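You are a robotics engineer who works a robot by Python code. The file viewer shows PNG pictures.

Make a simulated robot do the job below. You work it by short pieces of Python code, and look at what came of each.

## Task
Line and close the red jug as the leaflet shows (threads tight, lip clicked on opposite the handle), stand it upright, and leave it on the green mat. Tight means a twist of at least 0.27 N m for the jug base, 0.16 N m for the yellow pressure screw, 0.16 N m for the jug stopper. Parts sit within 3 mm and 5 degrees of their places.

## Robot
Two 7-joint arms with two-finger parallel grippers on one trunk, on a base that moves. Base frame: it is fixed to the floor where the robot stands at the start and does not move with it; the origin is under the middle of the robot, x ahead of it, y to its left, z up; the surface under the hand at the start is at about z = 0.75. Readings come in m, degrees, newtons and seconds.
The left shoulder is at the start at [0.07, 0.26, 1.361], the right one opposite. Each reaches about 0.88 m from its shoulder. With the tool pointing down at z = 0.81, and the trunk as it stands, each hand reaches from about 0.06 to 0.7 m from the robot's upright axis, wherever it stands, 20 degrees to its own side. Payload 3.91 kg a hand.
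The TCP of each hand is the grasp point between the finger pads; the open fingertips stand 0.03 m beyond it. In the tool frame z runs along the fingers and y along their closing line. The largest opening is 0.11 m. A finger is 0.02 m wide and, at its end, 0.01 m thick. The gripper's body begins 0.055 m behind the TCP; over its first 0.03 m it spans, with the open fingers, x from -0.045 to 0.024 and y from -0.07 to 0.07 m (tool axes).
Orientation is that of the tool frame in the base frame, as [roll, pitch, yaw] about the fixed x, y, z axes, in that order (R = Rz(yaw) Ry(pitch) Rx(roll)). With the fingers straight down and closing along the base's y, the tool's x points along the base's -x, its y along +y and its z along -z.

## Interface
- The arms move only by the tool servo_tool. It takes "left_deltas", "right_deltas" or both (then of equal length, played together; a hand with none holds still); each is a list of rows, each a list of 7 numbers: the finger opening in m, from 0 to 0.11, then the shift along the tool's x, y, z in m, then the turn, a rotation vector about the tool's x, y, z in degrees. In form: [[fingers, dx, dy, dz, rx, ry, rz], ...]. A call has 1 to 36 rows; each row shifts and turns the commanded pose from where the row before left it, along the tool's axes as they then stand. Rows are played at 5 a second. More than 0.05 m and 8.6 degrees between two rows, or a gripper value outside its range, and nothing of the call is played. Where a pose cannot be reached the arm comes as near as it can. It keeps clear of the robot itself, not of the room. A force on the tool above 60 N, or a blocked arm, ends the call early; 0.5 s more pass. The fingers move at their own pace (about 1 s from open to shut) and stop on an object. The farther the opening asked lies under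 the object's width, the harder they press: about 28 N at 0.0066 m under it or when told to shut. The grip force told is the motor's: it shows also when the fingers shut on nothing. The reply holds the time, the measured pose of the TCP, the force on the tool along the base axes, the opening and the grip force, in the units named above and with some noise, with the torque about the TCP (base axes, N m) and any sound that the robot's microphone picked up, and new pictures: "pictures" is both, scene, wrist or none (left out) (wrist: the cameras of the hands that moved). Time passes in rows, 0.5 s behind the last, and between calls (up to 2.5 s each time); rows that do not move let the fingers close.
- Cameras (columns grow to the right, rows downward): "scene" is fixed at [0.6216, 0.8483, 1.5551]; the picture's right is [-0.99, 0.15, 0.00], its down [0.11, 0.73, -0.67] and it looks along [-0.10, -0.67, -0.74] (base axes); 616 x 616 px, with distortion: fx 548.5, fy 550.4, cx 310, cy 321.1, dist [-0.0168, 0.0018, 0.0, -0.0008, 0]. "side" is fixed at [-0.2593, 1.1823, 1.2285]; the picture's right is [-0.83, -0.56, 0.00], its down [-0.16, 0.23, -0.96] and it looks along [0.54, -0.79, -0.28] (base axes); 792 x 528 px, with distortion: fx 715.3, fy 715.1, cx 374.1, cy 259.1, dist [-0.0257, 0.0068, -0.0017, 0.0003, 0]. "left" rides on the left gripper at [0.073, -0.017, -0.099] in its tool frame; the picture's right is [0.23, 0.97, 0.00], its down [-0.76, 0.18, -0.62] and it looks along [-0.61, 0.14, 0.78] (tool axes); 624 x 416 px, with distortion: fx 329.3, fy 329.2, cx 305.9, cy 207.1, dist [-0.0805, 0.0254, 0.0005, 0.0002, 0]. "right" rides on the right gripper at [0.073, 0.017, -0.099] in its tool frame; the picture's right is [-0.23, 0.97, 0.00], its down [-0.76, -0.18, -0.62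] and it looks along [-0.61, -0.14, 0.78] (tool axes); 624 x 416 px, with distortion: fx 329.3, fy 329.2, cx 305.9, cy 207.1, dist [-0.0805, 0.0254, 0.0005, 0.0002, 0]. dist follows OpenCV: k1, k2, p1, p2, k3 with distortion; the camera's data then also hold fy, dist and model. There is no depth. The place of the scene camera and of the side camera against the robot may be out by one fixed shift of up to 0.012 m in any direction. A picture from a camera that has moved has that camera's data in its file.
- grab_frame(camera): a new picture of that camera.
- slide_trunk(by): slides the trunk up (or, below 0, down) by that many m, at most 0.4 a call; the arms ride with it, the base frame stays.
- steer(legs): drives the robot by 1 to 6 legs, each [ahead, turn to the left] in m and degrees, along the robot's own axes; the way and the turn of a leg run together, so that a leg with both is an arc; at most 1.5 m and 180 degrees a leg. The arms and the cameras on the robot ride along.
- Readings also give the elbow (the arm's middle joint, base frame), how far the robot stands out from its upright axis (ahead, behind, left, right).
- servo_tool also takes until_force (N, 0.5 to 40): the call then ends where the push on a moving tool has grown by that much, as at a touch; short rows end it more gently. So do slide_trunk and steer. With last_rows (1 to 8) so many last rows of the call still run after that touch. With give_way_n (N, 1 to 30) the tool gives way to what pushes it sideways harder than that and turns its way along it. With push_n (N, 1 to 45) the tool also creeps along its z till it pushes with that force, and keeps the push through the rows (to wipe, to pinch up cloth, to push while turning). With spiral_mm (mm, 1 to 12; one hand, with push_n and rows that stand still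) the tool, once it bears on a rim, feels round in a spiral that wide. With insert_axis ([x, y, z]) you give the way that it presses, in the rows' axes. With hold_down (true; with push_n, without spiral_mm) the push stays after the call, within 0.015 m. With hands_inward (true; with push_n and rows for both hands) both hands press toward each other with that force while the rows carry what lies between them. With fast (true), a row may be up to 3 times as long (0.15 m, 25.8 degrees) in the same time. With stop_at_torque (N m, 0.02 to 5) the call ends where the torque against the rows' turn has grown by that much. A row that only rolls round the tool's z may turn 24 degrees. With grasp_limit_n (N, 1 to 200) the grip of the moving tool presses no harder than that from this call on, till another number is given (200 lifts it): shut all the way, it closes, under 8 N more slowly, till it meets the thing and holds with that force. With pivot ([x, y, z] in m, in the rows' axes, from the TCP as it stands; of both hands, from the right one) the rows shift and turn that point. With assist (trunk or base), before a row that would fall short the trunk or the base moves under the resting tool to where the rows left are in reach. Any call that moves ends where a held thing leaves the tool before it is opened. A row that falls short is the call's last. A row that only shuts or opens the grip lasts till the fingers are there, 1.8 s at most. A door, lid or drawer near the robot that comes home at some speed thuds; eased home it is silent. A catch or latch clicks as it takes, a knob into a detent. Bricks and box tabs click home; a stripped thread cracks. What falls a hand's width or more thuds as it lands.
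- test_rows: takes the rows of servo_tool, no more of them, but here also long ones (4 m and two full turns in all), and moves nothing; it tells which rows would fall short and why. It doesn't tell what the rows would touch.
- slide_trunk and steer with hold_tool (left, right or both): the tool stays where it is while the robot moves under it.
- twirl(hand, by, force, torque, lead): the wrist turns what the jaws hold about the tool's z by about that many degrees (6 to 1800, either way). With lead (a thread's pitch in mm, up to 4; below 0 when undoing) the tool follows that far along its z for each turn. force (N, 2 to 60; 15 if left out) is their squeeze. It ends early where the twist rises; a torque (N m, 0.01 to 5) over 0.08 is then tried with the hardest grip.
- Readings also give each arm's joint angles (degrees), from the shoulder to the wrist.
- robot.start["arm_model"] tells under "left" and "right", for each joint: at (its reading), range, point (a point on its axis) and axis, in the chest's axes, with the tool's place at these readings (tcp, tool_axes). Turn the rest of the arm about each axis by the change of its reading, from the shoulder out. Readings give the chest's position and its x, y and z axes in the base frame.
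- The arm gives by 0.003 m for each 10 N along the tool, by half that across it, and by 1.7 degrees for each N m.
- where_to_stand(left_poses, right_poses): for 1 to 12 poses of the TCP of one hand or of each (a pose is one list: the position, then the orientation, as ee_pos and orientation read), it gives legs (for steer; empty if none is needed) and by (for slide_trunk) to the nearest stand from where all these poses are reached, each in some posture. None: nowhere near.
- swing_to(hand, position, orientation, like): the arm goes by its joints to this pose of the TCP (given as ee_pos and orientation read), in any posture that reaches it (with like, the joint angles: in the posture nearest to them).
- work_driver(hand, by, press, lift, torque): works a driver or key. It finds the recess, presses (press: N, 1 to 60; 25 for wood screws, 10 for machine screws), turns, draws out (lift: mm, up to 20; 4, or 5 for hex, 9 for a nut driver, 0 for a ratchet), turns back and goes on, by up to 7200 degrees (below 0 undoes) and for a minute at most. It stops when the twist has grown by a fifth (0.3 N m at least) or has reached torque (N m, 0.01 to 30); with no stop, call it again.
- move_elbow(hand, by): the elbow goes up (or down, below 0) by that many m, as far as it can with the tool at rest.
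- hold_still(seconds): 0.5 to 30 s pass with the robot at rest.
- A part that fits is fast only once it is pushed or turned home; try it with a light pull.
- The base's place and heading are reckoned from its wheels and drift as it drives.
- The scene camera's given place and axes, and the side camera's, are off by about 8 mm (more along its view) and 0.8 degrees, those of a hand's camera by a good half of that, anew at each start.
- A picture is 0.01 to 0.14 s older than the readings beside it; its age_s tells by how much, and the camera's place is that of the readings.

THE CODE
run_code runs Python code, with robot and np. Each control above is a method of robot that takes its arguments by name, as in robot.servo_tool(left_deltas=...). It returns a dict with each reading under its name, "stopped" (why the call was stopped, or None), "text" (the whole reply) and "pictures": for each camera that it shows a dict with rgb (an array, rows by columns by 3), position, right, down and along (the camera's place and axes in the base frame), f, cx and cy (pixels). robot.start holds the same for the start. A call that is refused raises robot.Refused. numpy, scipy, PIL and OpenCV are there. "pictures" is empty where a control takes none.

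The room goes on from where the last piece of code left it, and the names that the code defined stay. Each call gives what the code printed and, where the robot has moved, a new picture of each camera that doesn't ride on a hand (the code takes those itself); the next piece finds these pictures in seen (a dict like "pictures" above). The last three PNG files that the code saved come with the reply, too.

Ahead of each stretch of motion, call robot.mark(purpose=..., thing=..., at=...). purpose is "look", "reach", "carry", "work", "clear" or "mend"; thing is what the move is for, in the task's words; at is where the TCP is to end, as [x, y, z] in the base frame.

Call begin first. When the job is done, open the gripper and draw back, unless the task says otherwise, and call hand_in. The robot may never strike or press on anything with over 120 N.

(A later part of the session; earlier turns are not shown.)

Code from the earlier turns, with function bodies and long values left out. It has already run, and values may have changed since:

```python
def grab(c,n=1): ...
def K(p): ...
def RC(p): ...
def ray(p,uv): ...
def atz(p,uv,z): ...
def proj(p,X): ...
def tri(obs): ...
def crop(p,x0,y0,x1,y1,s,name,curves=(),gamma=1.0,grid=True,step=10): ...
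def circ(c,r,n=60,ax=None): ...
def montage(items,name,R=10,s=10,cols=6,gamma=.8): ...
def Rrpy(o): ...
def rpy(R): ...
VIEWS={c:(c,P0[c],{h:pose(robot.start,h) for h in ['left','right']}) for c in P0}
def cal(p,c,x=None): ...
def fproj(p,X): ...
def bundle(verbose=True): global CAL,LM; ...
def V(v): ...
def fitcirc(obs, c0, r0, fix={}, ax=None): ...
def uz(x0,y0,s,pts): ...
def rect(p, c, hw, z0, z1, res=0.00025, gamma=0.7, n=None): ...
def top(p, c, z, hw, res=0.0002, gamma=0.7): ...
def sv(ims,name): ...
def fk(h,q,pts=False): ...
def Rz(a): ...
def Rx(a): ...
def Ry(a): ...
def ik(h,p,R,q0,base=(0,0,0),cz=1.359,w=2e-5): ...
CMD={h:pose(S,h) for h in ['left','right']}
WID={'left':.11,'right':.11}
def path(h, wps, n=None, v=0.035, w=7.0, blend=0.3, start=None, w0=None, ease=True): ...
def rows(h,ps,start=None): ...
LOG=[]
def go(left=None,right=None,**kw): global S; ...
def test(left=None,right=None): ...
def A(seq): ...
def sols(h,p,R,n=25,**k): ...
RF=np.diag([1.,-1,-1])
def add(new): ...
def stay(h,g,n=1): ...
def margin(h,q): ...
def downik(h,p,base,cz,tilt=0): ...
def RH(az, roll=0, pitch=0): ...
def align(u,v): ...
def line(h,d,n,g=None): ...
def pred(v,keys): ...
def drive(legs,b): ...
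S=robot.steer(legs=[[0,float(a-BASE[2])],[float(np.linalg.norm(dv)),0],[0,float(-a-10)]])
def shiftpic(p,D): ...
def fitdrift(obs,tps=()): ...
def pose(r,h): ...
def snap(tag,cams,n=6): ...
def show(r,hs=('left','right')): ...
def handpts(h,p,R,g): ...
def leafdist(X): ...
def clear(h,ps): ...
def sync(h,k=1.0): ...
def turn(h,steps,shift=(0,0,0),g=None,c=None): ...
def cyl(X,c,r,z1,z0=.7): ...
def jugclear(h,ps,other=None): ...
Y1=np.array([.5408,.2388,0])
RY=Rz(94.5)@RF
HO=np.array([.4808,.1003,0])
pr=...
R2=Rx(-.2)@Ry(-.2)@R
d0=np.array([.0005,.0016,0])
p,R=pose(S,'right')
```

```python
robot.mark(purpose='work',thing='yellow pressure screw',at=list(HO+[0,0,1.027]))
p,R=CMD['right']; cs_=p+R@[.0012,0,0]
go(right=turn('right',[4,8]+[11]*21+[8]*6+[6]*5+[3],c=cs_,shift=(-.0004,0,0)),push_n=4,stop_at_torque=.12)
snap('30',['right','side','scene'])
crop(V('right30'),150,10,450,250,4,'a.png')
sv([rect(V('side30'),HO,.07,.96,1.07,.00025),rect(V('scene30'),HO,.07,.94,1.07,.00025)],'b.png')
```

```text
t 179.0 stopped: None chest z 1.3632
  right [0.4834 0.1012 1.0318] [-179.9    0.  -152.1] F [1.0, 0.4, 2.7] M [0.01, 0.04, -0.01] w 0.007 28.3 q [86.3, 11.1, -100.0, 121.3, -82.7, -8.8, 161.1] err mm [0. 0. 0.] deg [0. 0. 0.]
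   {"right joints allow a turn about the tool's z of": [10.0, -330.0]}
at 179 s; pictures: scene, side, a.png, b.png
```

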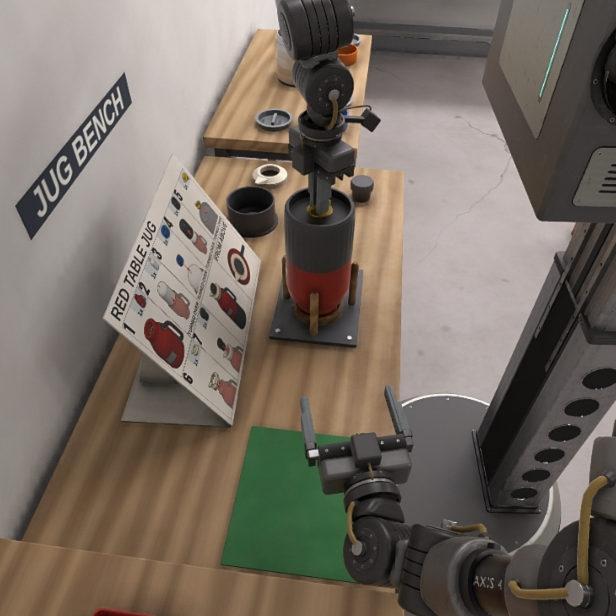

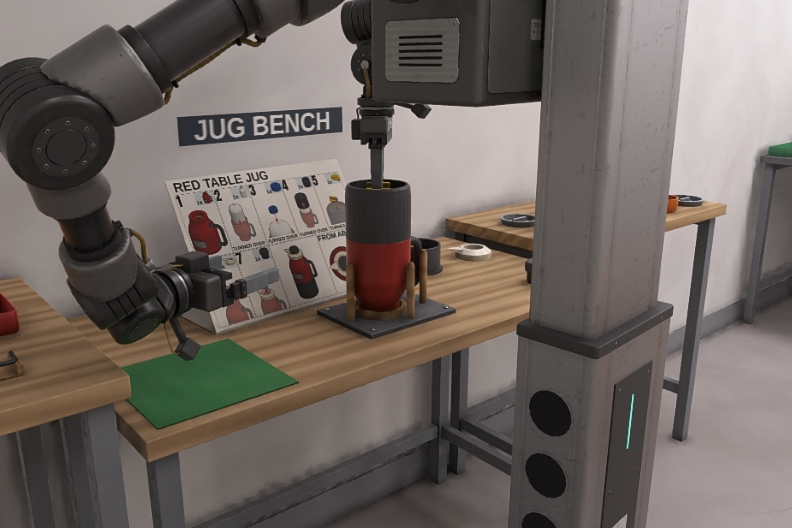

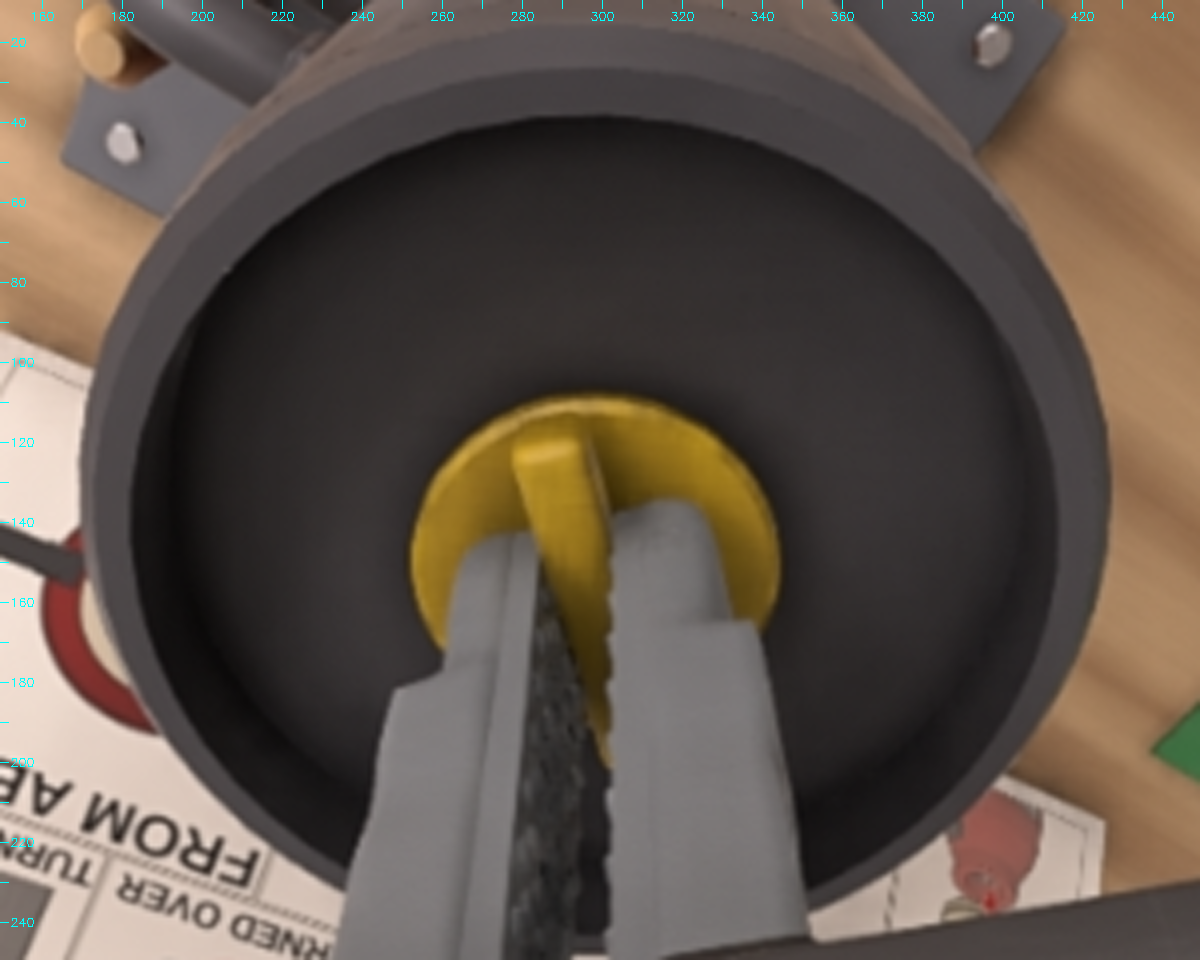

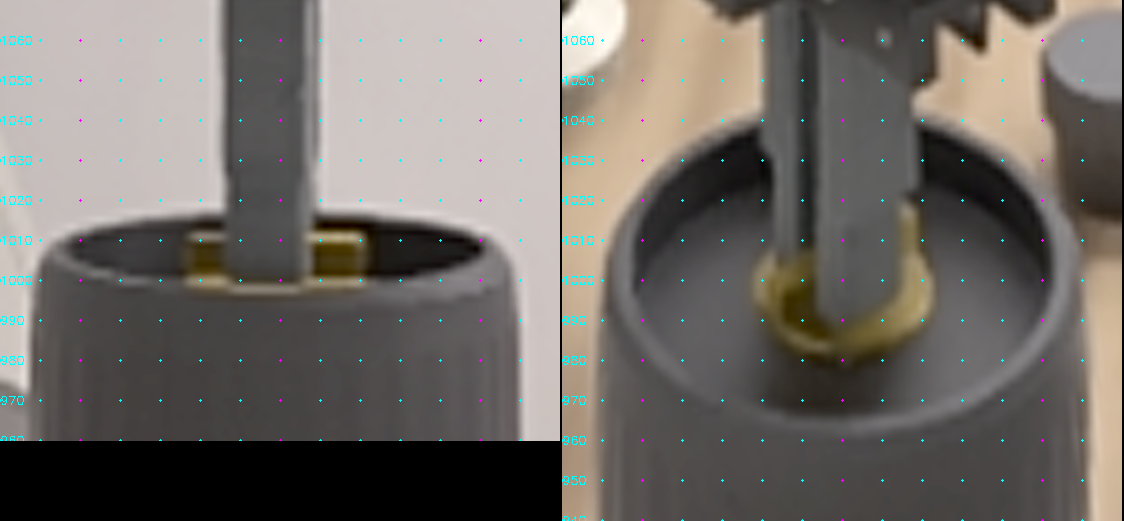

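```python
def raw(h,rw,**kw):
    global S
    S=robot.servo_tool(**{h+'_deltas':[[float(x) for x in r_] for r_ in rw]},**kw); LOG.append(S); CMD[h]=pose(S,h); WID[h]=rw[-1][0]; show(S,[h]); return S
def regrip(dx=0,up=.0022,wide=.052,back=(14,23,24,24,24,24,24,15,8)):
    return raw('right',[[0,0,0,-.001,0,0,0],[wide,0,0,0,0,0,0],[wide,dx,0,-(up-.001),0,0,0]]+[[wide,0,0,0,0,0,-a] for a in back]+[[0,0,0,0,0,0,0]])
def rimw(tag):
    # apparent width of the base's outer edge in the right camera
    im=VIEWS[tag][1]['rgb'].astype(float); o=[]
    for y in range(122,135):
        g=np.abs(np.diff(im[y],axis=0)).sum(1); e=[]
        for a,b in [(160,176),(420,438)]:
            i=a+np.argmax(g[a:b]); w=g[i-1:i+2]; e.append(i+.5+(w[2]-w[0])/w.sum())
        o.append(e[1]-e[0])
    return np.median(o)
regrip(dx=.0012)
if .004<S['right_width']<.010:
    raw('right',[[0,0,0,0,0,0,a] for a in [6]+[12]*14+[6]],push_n=4,stop_at_torque=.11)
snap('31',['right','side','scene'],4)
print([rimw('right%d'%i) for i in (29,30,31)])
crop(V('right31'),150,10,450,250,3,'a.png')
sv([rect(V('side31'),HO,.07,.96,1.07,.00025),rect(V('scene31'),HO,.07,.94,1.07,.00025)],'b.png')
```

```text
t 183.3 stopped: None chest z 1.363
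  right [0.4814 0.1011 1.0316] [179.5   0.3  28.2] F [-0.5, -0.5, -0.3] M [0.05, -0.04, -0.02] w 0.007 27.6 q [98.3, 7.0, -116.3, 122.4, -64.6, -6.0, -17.0] err mm [0. 0. 0.] deg [0. 0. 0.]
   {"right joints allow a turn about the tool's z of": [190.0, -150.0]}
t 186.9 stopped: None chest z 1.3631
  right [0.4825 0.1007 1.0306] [ 180.     0.2 -151.9] F [-0.6, 1.4, 2.6] M [0.02, -0.04, 0.03] w 0.007 28.4 q [90.5, 10.3, -105.9, 121.8, -76.2, -7.9, 161.4] err mm [0. 0. 0.] deg [0. 0. 0.]
   {"right joints allow a turn about the tool's z of": [10.0, -330.0]}
[np.float64(255.2797213387854), np.float64(257.98424857714195), np.float64(257.7364465461916)]
at 187 s; pictures: scene, side, a.png, b.png
```

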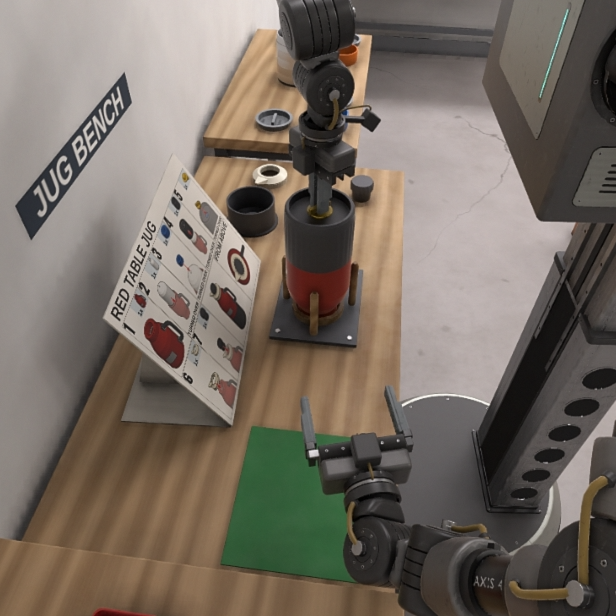

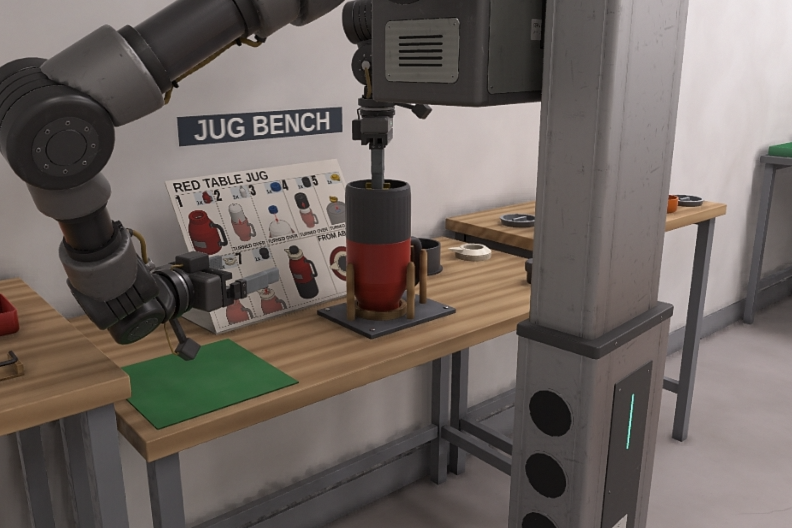

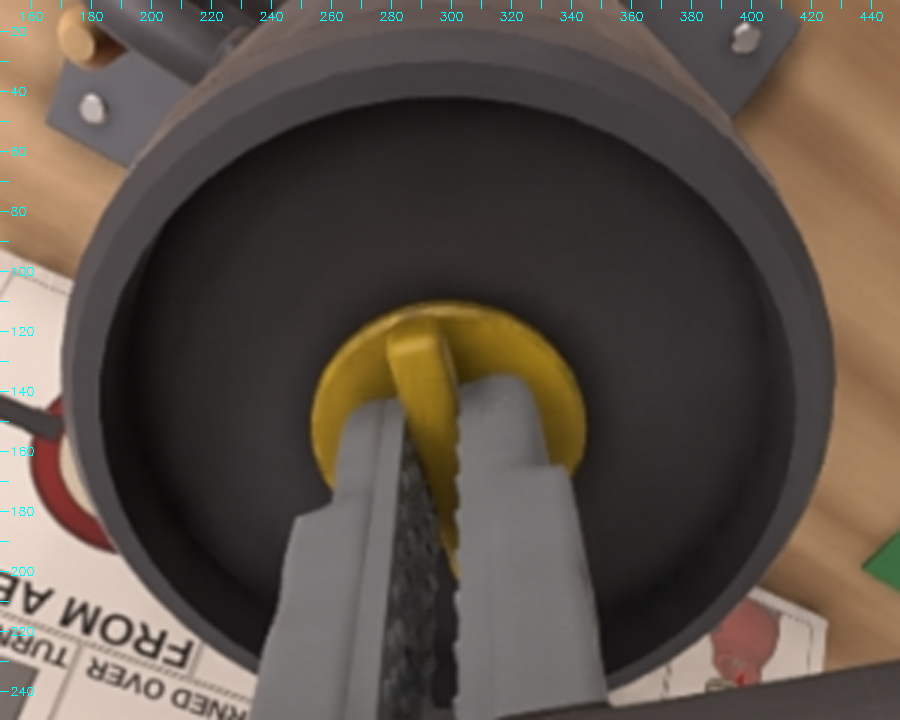

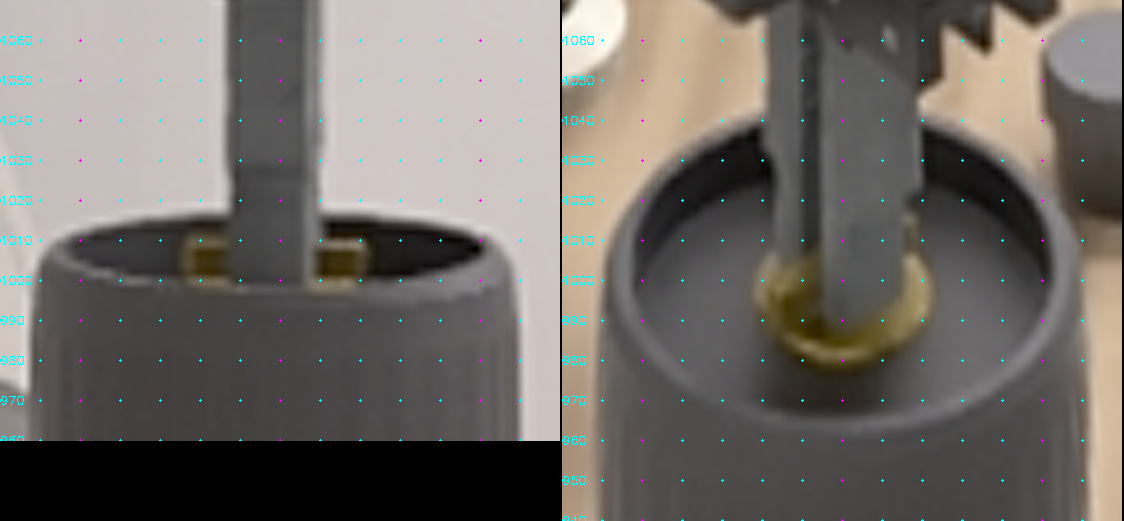

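```python
for k,steps in enumerate([[6]+[12]*14+[6],[5]+[8.5]*20+[5]]):
    regrip(up=.0011)
    if not .004<S['right_width']<.010: break
    raw('right',[[0,0,0,0,0,0,a] for a in steps],push_n=4,stop_at_torque=.11)
    if S['stopped']: break
snap('32',['right','side','scene'],4)
print([rimw('right%d'%i) for i in (29,30,31,32)])
crop(V('right32'),150,10,450,250,3,'a.png')
sv([rect(V('side32'),HO,.07,.96,1.07,.00025),rect(V('scene32'),HO,.07,.94,1.07,.00025)],'b.png')
```

```text
t 191.7 stopped: None chest z 1.3632
  right [0.4821 0.1005 1.0306] [179.8   0.1  28.2] F [0.7, -1.5, 3.9] M [0.02, -0.02, 0.01] w 0.007 28.5 q [97.5, 7.6, -115.5, 122.3, -65.3, -6.3, -17.5] err mm [0. 0. 0.] deg [0. 0. 0.]
   {"right joints allow a turn about the tool's z of": [190.0, -150.0]}
t 195.3 stopped: None chest z 1.3632
  right [0.4819 0.1005 1.0298] [-179.7    0.3 -151.7] F [1.0, -0.1, 6.4] M [0.07, -0.03, 0.03] w 0.007 27.6 q [89.9, 10.2, -105.4, 122.0, -77.0, -8.5, 161.6] err mm [0. 0. 0.] deg [0. 0. 0.]
   {"right joints allow a turn about the tool's z of": [10.0, -330.0]}
t 200.0 stopped: None chest z 1.3645
  right [0.4815 0.1017 1.0302] [179.8   0.1  27.9] F [0.0, -0.4, 1.7] M [-0.03, 0.04, 0.04] w 0.007 27.7 q [97.6, 7.3, -116.1, 122.4, -64.9, -6.5, -16.9] err mm [0. 0. 0.] deg [0. 0. 0.]
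   {"right joints allow a turn about the tool's z of": [190.0, -150.0]}
t 205.0 stopped: None chest z 1.3645
  right [0.482  0.102  1.0291] [-179.8    0.2 -151.6] F [0.7, -0.6, 5.9] M [0.05, 0.1, 0.06] w 0.007 27.6 q [89.9, 10.2, -105.8, 121.8, -76.6, -8.5, 161.4] err mm [0. 0. 0.] deg [0. 0. 0.]
   {"right joints allow a turn about the tool's z of": [10.0, -330.0]}
[np.float64(255.2797213387854), np.float64(257.98424857714195), np.float64(257.7364465461916), np.float64(260.8141862763654)]
at 205 s; pictures: scene, side, a.png, b.png
```

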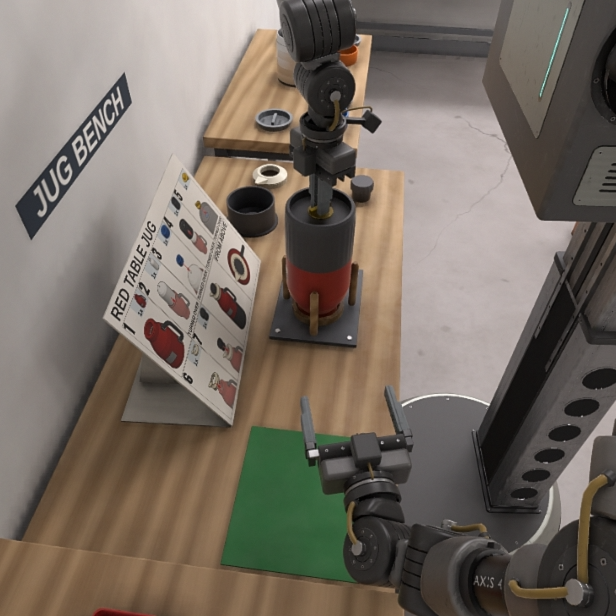

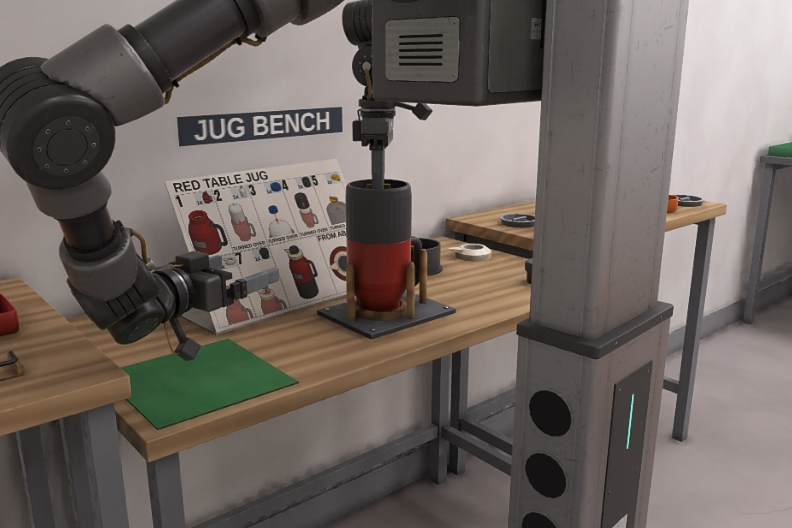

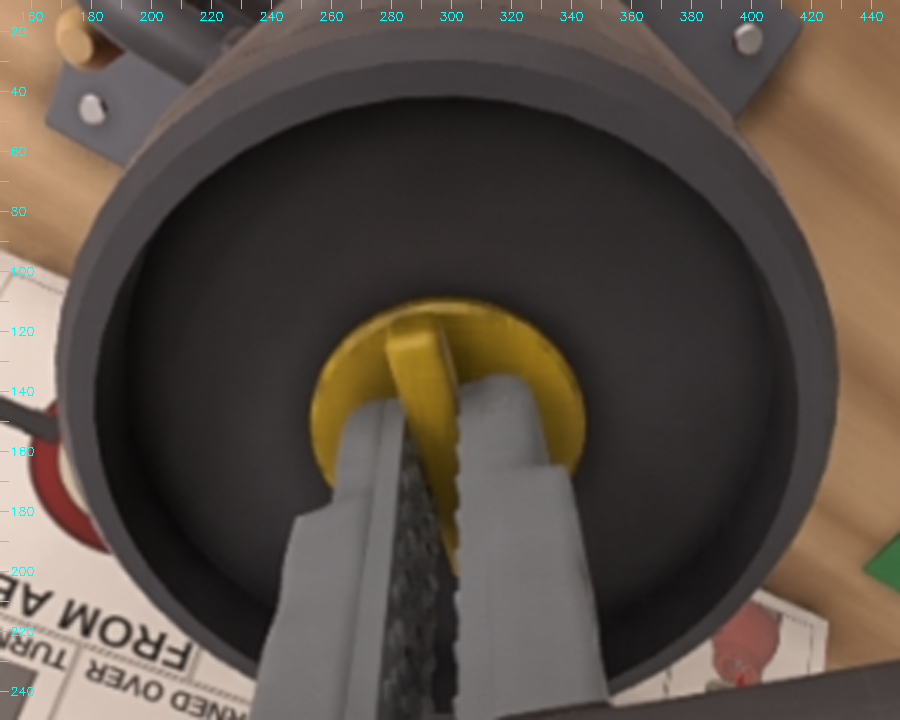

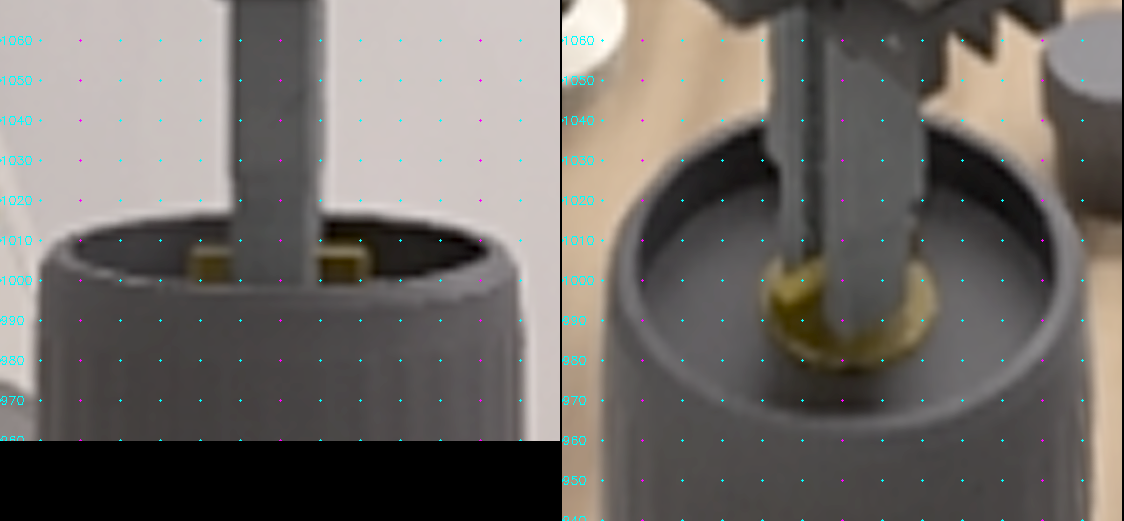

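```python
for k in range(3):
    regrip(up=.0014)
    if not .004<S['right_width']<.010: break
    raw('right',[[0,0,0,0,0,0,5]]*36,push_n=3,stop_at_torque=.13)
    if S['stopped'] or S['right_moment'][2]>.1: break
snap('33',['right','side','scene'],4)
print([rimw('right%d'%i) for i in (29,30,31,32,33)])
crop(V('right33'),150,10,450,250,3,'a.png')
sv([rect(V('side33'),HO,.07,.96,1.07,.00025),rect(V('scene33'),HO,.07,.94,1.07,.00025)],'b.png')
```

```text
t 209.2 stopped: None chest z 1.3638
  right [0.4818 0.1015 1.0296] [179.9   0.2  28.1] F [0.1, -1.8, 3.0] M [-0.01, 0.06, 0.03] w 0.007 27.8 q [97.3, 7.3, -115.8, 122.0, -65.2, -6.4, -17.5] err mm [0. 0. 0.] deg [0. 0. 0.]
   {"right joints allow a turn about the tool's z of": [190.0, -150.0]}
t 216.8 stopped: None chest z 1.3638
  right [0.4804 0.1006 1.0286] [-179.9    0.  -151.8] F [-0.7, -0.1, 3.8] M [0.01, -0.01, 0.04] w 0.007 27.9 q [89.6, 10.2, -105.6, 121.7, -76.9, -8.5, 161.4] err mm [0. 0. 0.] deg [0. 0. 0.]
   {"right joints allow a turn about the tool's z of": [10.0, -330.0]}
t 221.0 stopped: None chest z 1.3638
  right [0.4813 0.1008 1.0311] [179.6   0.2  28.2] F [0.5, -1.2, 0.0] M [0.01, 0.03, -0.01] w 0.007 27.9 q [97.6, 7.1, -116.1, 122.2, -64.9, -6.5, -17.3] err mm [0. 0. 0.] deg [0. 0. 0.]
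   {"right joints allow a turn about the tool's z of": [190.0, -150.0]}
t 222.6 stopped: stopped in row 5 (right hand): the torque grew by the amount asked; the commanded pose is now the measured one chest z 1.3635
  right [0.4816 0.1011 1.031 ] [179.7   0.1   9.7] F [0.3, 0.4, -0.2] M [-0.01, 0.03, -0.07] w 0.007 28.0 q [96.7, 7.5, -114.9, 122.0, -66.3, -6.6, 1.1] err mm [0. 0. 0.] deg [0. 0. 0.]
   {"right joints allow a turn about the tool's z of": [170.0, -170.0]}
[np.float64(255.2797213387854), np.float64(257.98424857714195), np.float64(257.7364465461916), np.float64(260.8141862763654), np.float64(258.2382730211701)]
at 223 s; pictures: scene, side, a.png, b.png
```

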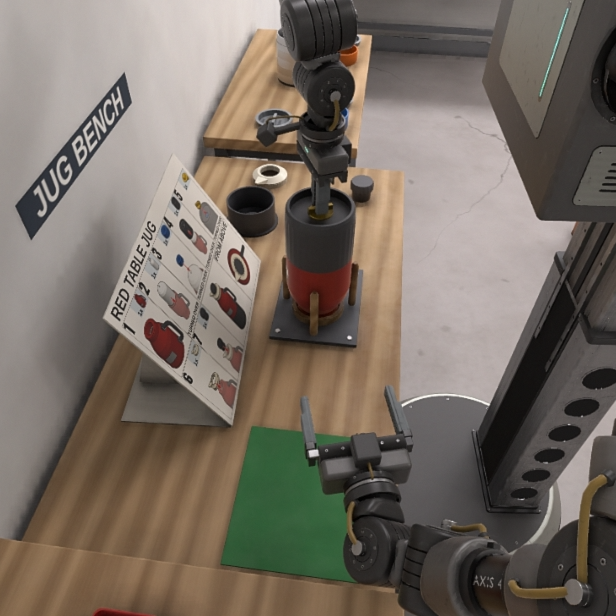

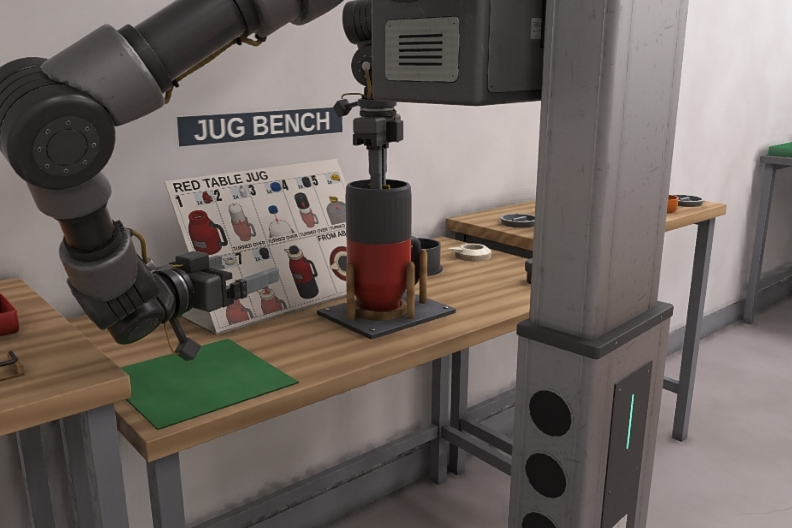

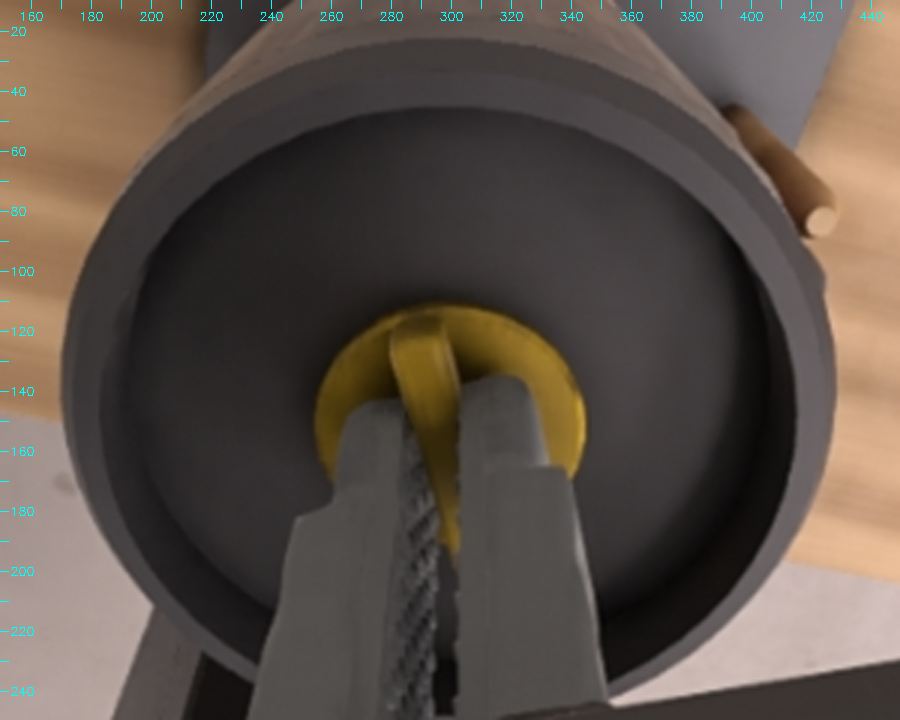

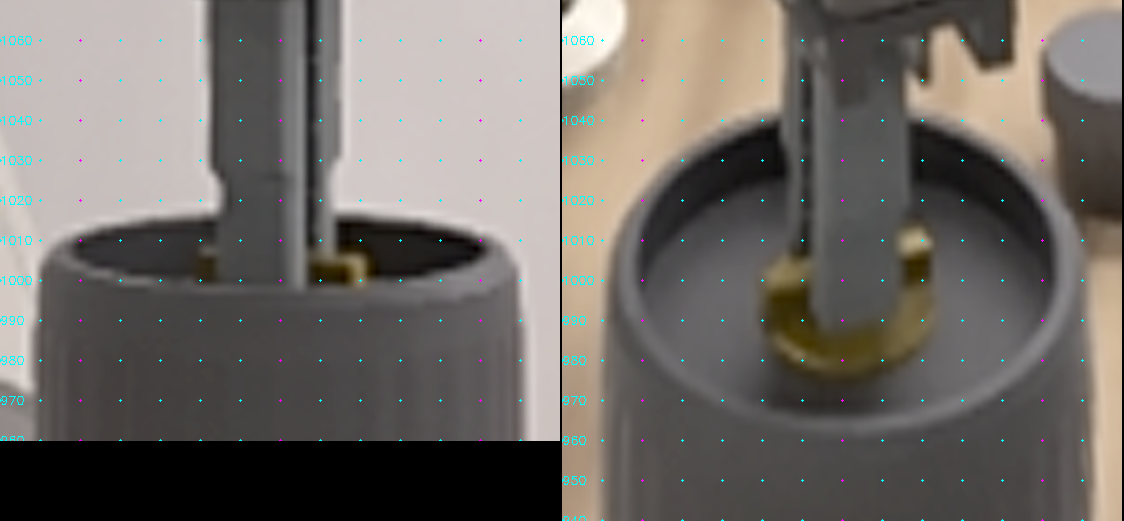

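```python
for i in range(10):
    m=S['right_moment'][2]
    if m>=.225: break
    st=(1.8 if i==0 else .9) if m<.1 else .5
    raw('right',[[0,0,0,0,0,0,st/2]]*2)
print(S['text'][-200:])
```

```text
t 223.2 stopped: None chest z 1.3635
  right [0.4817 0.1009 1.031 ] [179.7   0.    8.1] F [-0.4, 0.5, 0.3] M [0.05, -0.01, 0.01] w 0.007 28.1 q [96.6, 7.7, -114.8, 122.0, -66.4, -6.6, 2.5] err mm [0. 0. 0.] deg [0. 0. 0.]
   {"right joints allow a turn about the tool's z of": [170.0, -170.0]}
t 223.7 stopped: None chest z 1.3635
  right [0.4825 0.1018 1.0303] [179.8   0.1   7.4] F [0.0, 0.5, 1.5] M [0.03, -0.02, 0.12] w 0.007 28.1 q [96.6, 7.6, -114.7, 121.9, -66.5, -6.5, 3.2] err mm [0. 0. 0.] deg [0. 0. 0.]
   {"right joints allow a turn about the tool's z of": [170.0, -170.0]}
t 224.3 stopped: None chest z 1.3636
  right [0.4825 0.1018 1.0303] [179.7   0.    7. ] F [-0.6, -0.6, -0.2] M [0.01, -0.02, 0.21] w 0.007 27.9 q [96.6, 7.6, -114.7, 121.9, -66.5, -6.5, 3.5] err mm [0. 0. 0.] deg [0. 0. 0.]
   {"right joints allow a turn about the tool's z of": [170.0, -180.0]}
t 224.9 stopped: None chest z 1.3636
  right [0.4825 0.1018 1.0303] [179.7   0.1   6.8] F [-0.6, -1.0, -0.8] M [0.01, 0.01, 0.23] w 0.007 28.3 q [96.6, 7.6, -114.7, 121.9, -66.5, -6.5, 3.9] err mm [0. 0. 0.] deg [0. 0. 0.]
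   {"right joints allow a turn about the tool's z of": [170.0, -180.0]}
ng: [0.1196, 0.2543, -10.7]
stands out: [0.515, 0.284, 0.648, 0.361]
chest position: [0.1211, 0.2505, 1.3636]
chest axes: [[0.9819, -0.1891, -0.0003], [0.1891, 0.9819, -0.0001], [0.0003, 0.0001, 1.0]]
at 225 s; pictures: scene, side
```

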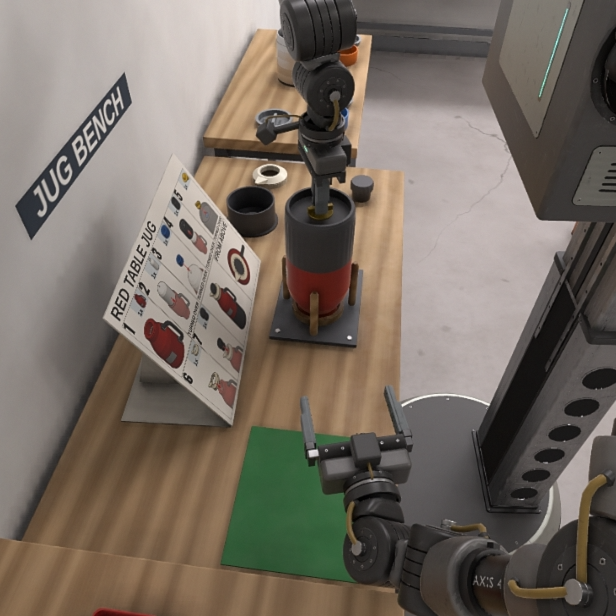

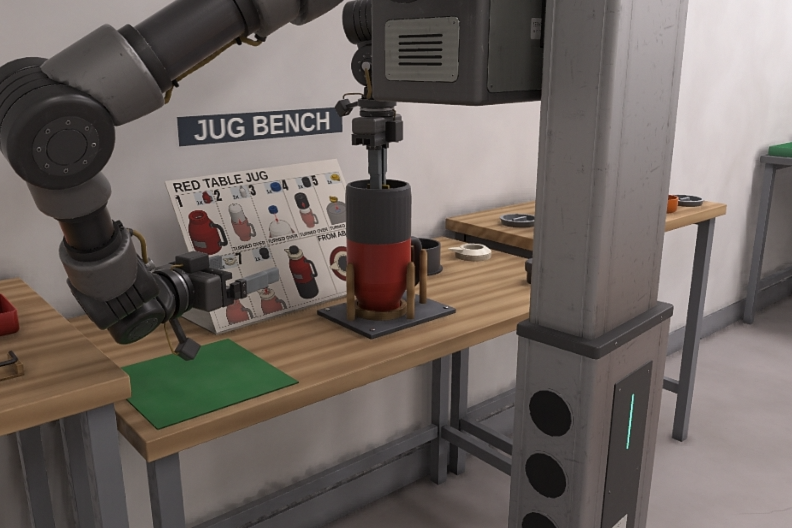

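```python
robot.mark(purpose='reach',thing='red jug',at=list(HO+[0,0,1.024]))
raw('right',[[.056,0,0,0,0,0,0],[.066,0,0,.0035,0,0,0],[.074,0,0,.0025,0,0,0],[.102,0,0,0,0,0,0]])
snap('34',['right','side'],4)
robot.mark(purpose='carry',thing='red jug',at=[.5,.3,1.15])
go(right=path('right',[(CMD['right'][0]+[0,0,.025],None,None)],n=5))
snap('35',['right','side','scene','left'],4)
print(rimw('right34'),rimw('right35'))
sv([crop(V('right34'),130,0,490,280,2,None),crop(V('right35'),130,0,490,280,2,None)],'a.png')
sv([rect(V('side34'),HO,.09,.73,1.03,.0003),rect(V('side35'),HO,.09,.73,1.03,.0003)],'b.png')
```

```text
t 231.2 stopped: None chest z 1.3636
  right [0.4807 0.1003 1.0257] [179.7   0.1   5.9] F [1.6, 0.3, 1.8] M [-0.02, 0.0, 0.05] w 0.087 0.1 q [95.8, 7.6, -115.0, 121.5, -66.5, -7.2, 4.4] err mm [0. 0. 0.] deg [0. 0. 0.]
   {"right joints allow a turn about the tool's z of": [170.0, -180.0]}
t 233.3 stopped: None chest z 1.3635
  right [0.4814 0.1013 1.0461] [179.7   0.2   5.8] F [-0.3, -0.4, -6.3] M [0.03, -0.02, -0.01] w 0.087 0.1 q [98.4, 8.0, -113.1, 123.3, -67.4, -4.5, 6.0] err mm [ 0.7  1.  -4.6] deg [-0.   0.1 -0.1]
   {"right joints allow a turn about the tool's z of": [160.0, -180.0]}
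264.32942109436954 264.29422619047614
at 235 s; pictures: scene, side, a.png, b.png
```

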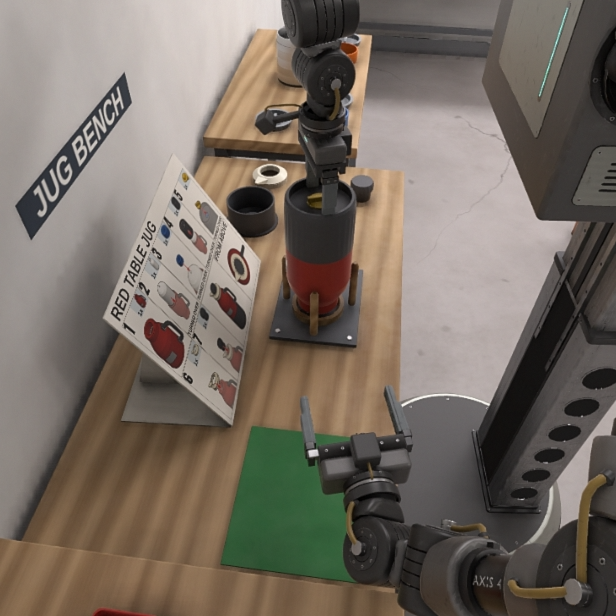

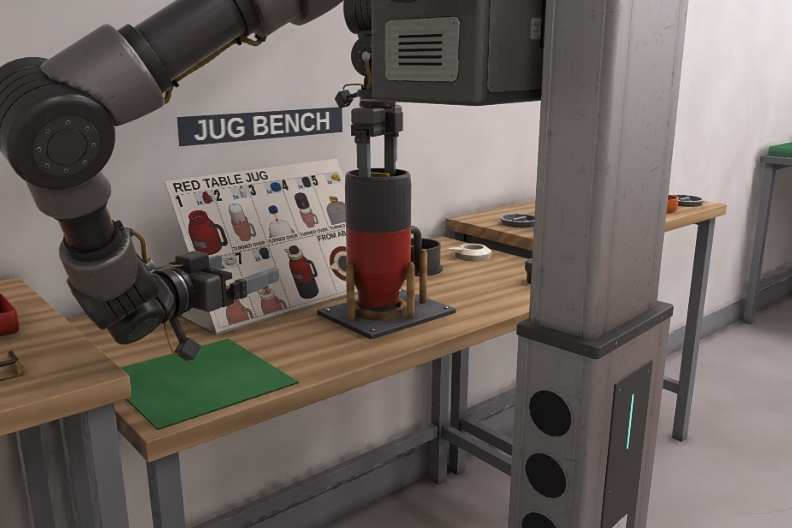

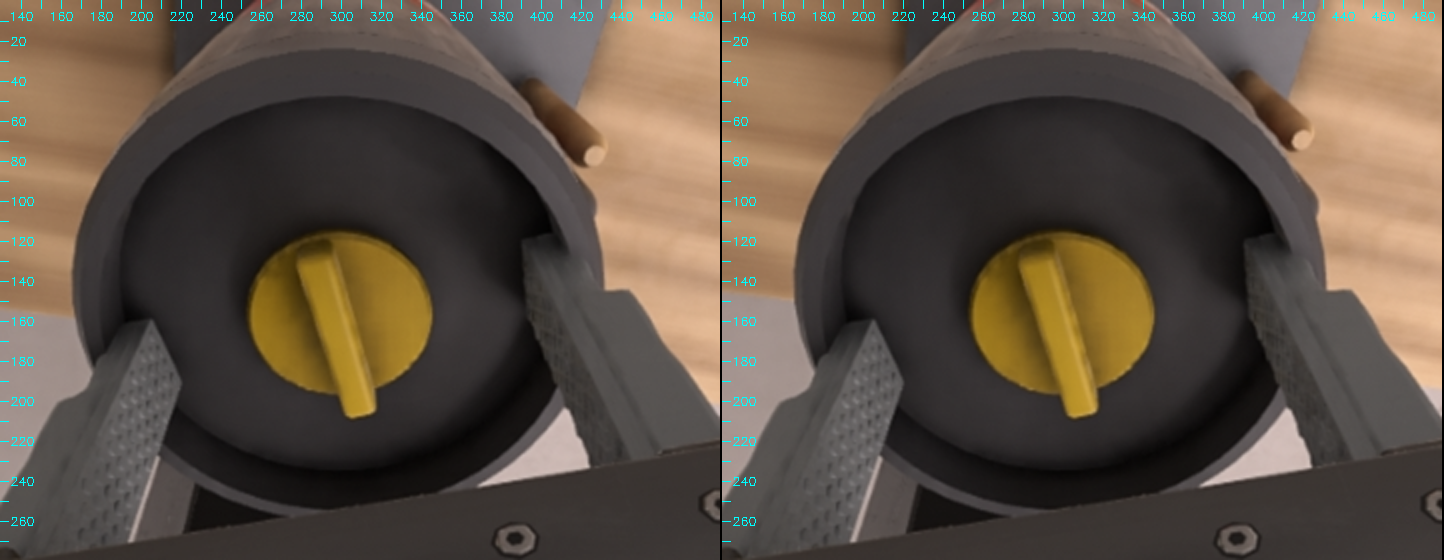

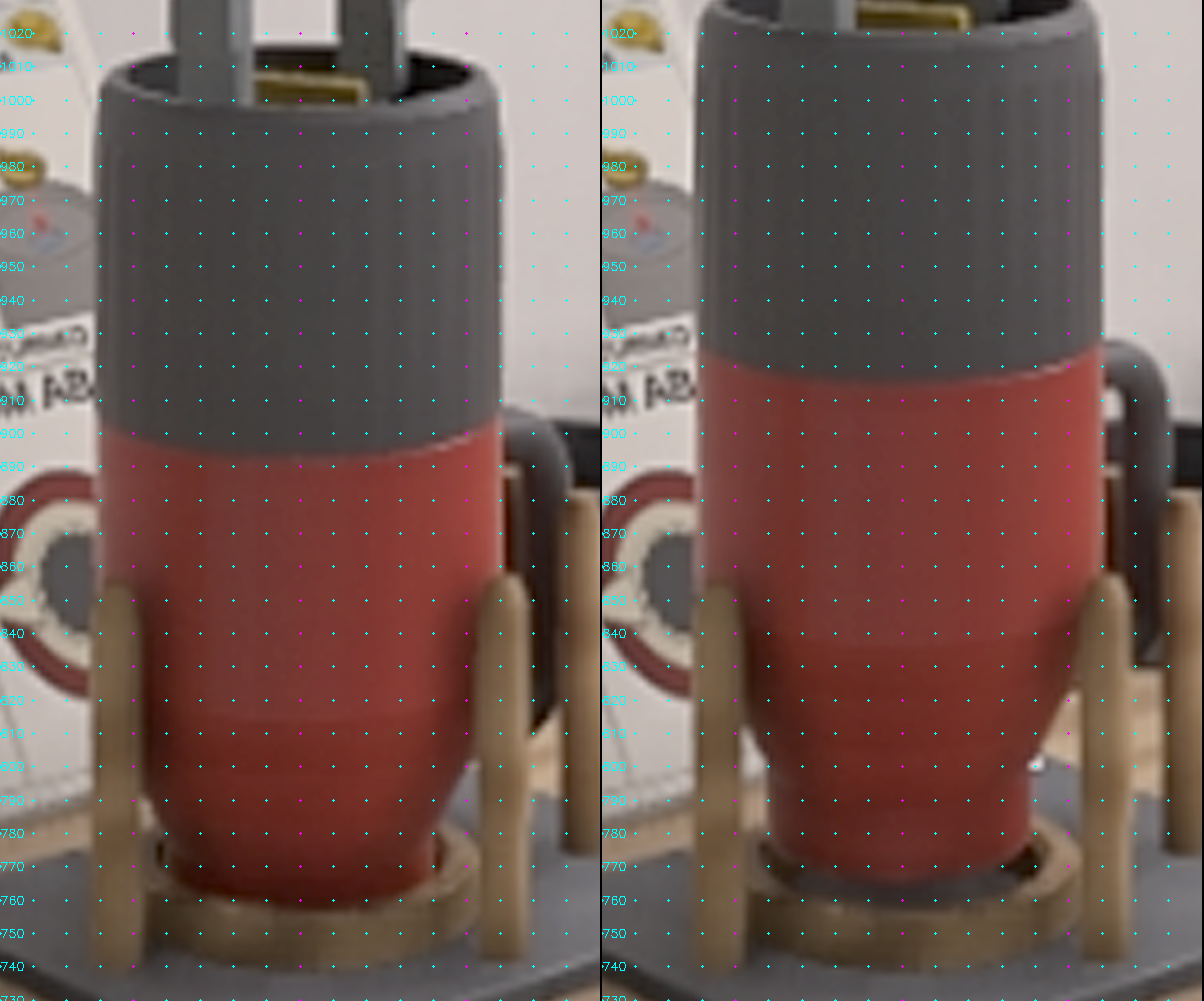

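```python
sync('right')
p,R=CMD['right']; HH=np.array([.50,.29,1.172])
pr=path('right',[((p[0],p[1],1.165),R,None),(HH,Rz(116)@RF,None)],v=.018,w=6.5,blend=.25)
print(len(pr)); print(np.array([x[0] for x in pr[5:12]]))
tx=robot.test_rows(right_deltas=rows('right',pr))['text']; print(tx)
if 'every row' in tx:
    go(right=pr)
    snap('36',['right','side','scene','left'],5)
    print(rimw('right36'))
    sv([rect(V('side36'),HH,.12,.87,1.19,.0004),rect(V('scene36'),HH,.12,.85,1.19,.0004)],'a.png')
    p,R=pose(S,'right'); nb=p+R@[0,0,.267]
    crop(V('left36'),0,0,624,416,2,'b.png',[circ(nb,.039),circ(nb+[0,0,.022],.039),circ(nb+[0,0,.149],.061)],step=20); print(nb)
```

```text
26
[[0.4814 0.1013 1.1347]
 [0.4816 0.1028 1.15  ]
 [0.482  0.1076 1.1601]
 [0.4828 0.1156 1.1651]
 [0.4839 0.1262 1.1659]
 [0.4849 0.1371 1.1663]
 [0.486  0.148  1.1667]]
every row is in reach
t 242.6 stopped: None chest z 1.364
  right [0.4997 0.2906 1.1716] [-179.7    0.3  116.4] F [1.0, 0.0, -6.3] M [0.01, 0.01, -0.01] w 0.087 0.0 q [118.9, -17.5, -104.8, 101.8, -61.2, 22.5, -96.0] err mm [-0.3  0.6 -0.4] deg [-0.4  0.1  0.4]
   {"right joints allow a turn about the tool's z of": [270.0, -80.0]}
264.22367261511346
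[0.4991 0.2887 0.9046]
at 245 s; pictures: scene, side, a.png, b.png
```

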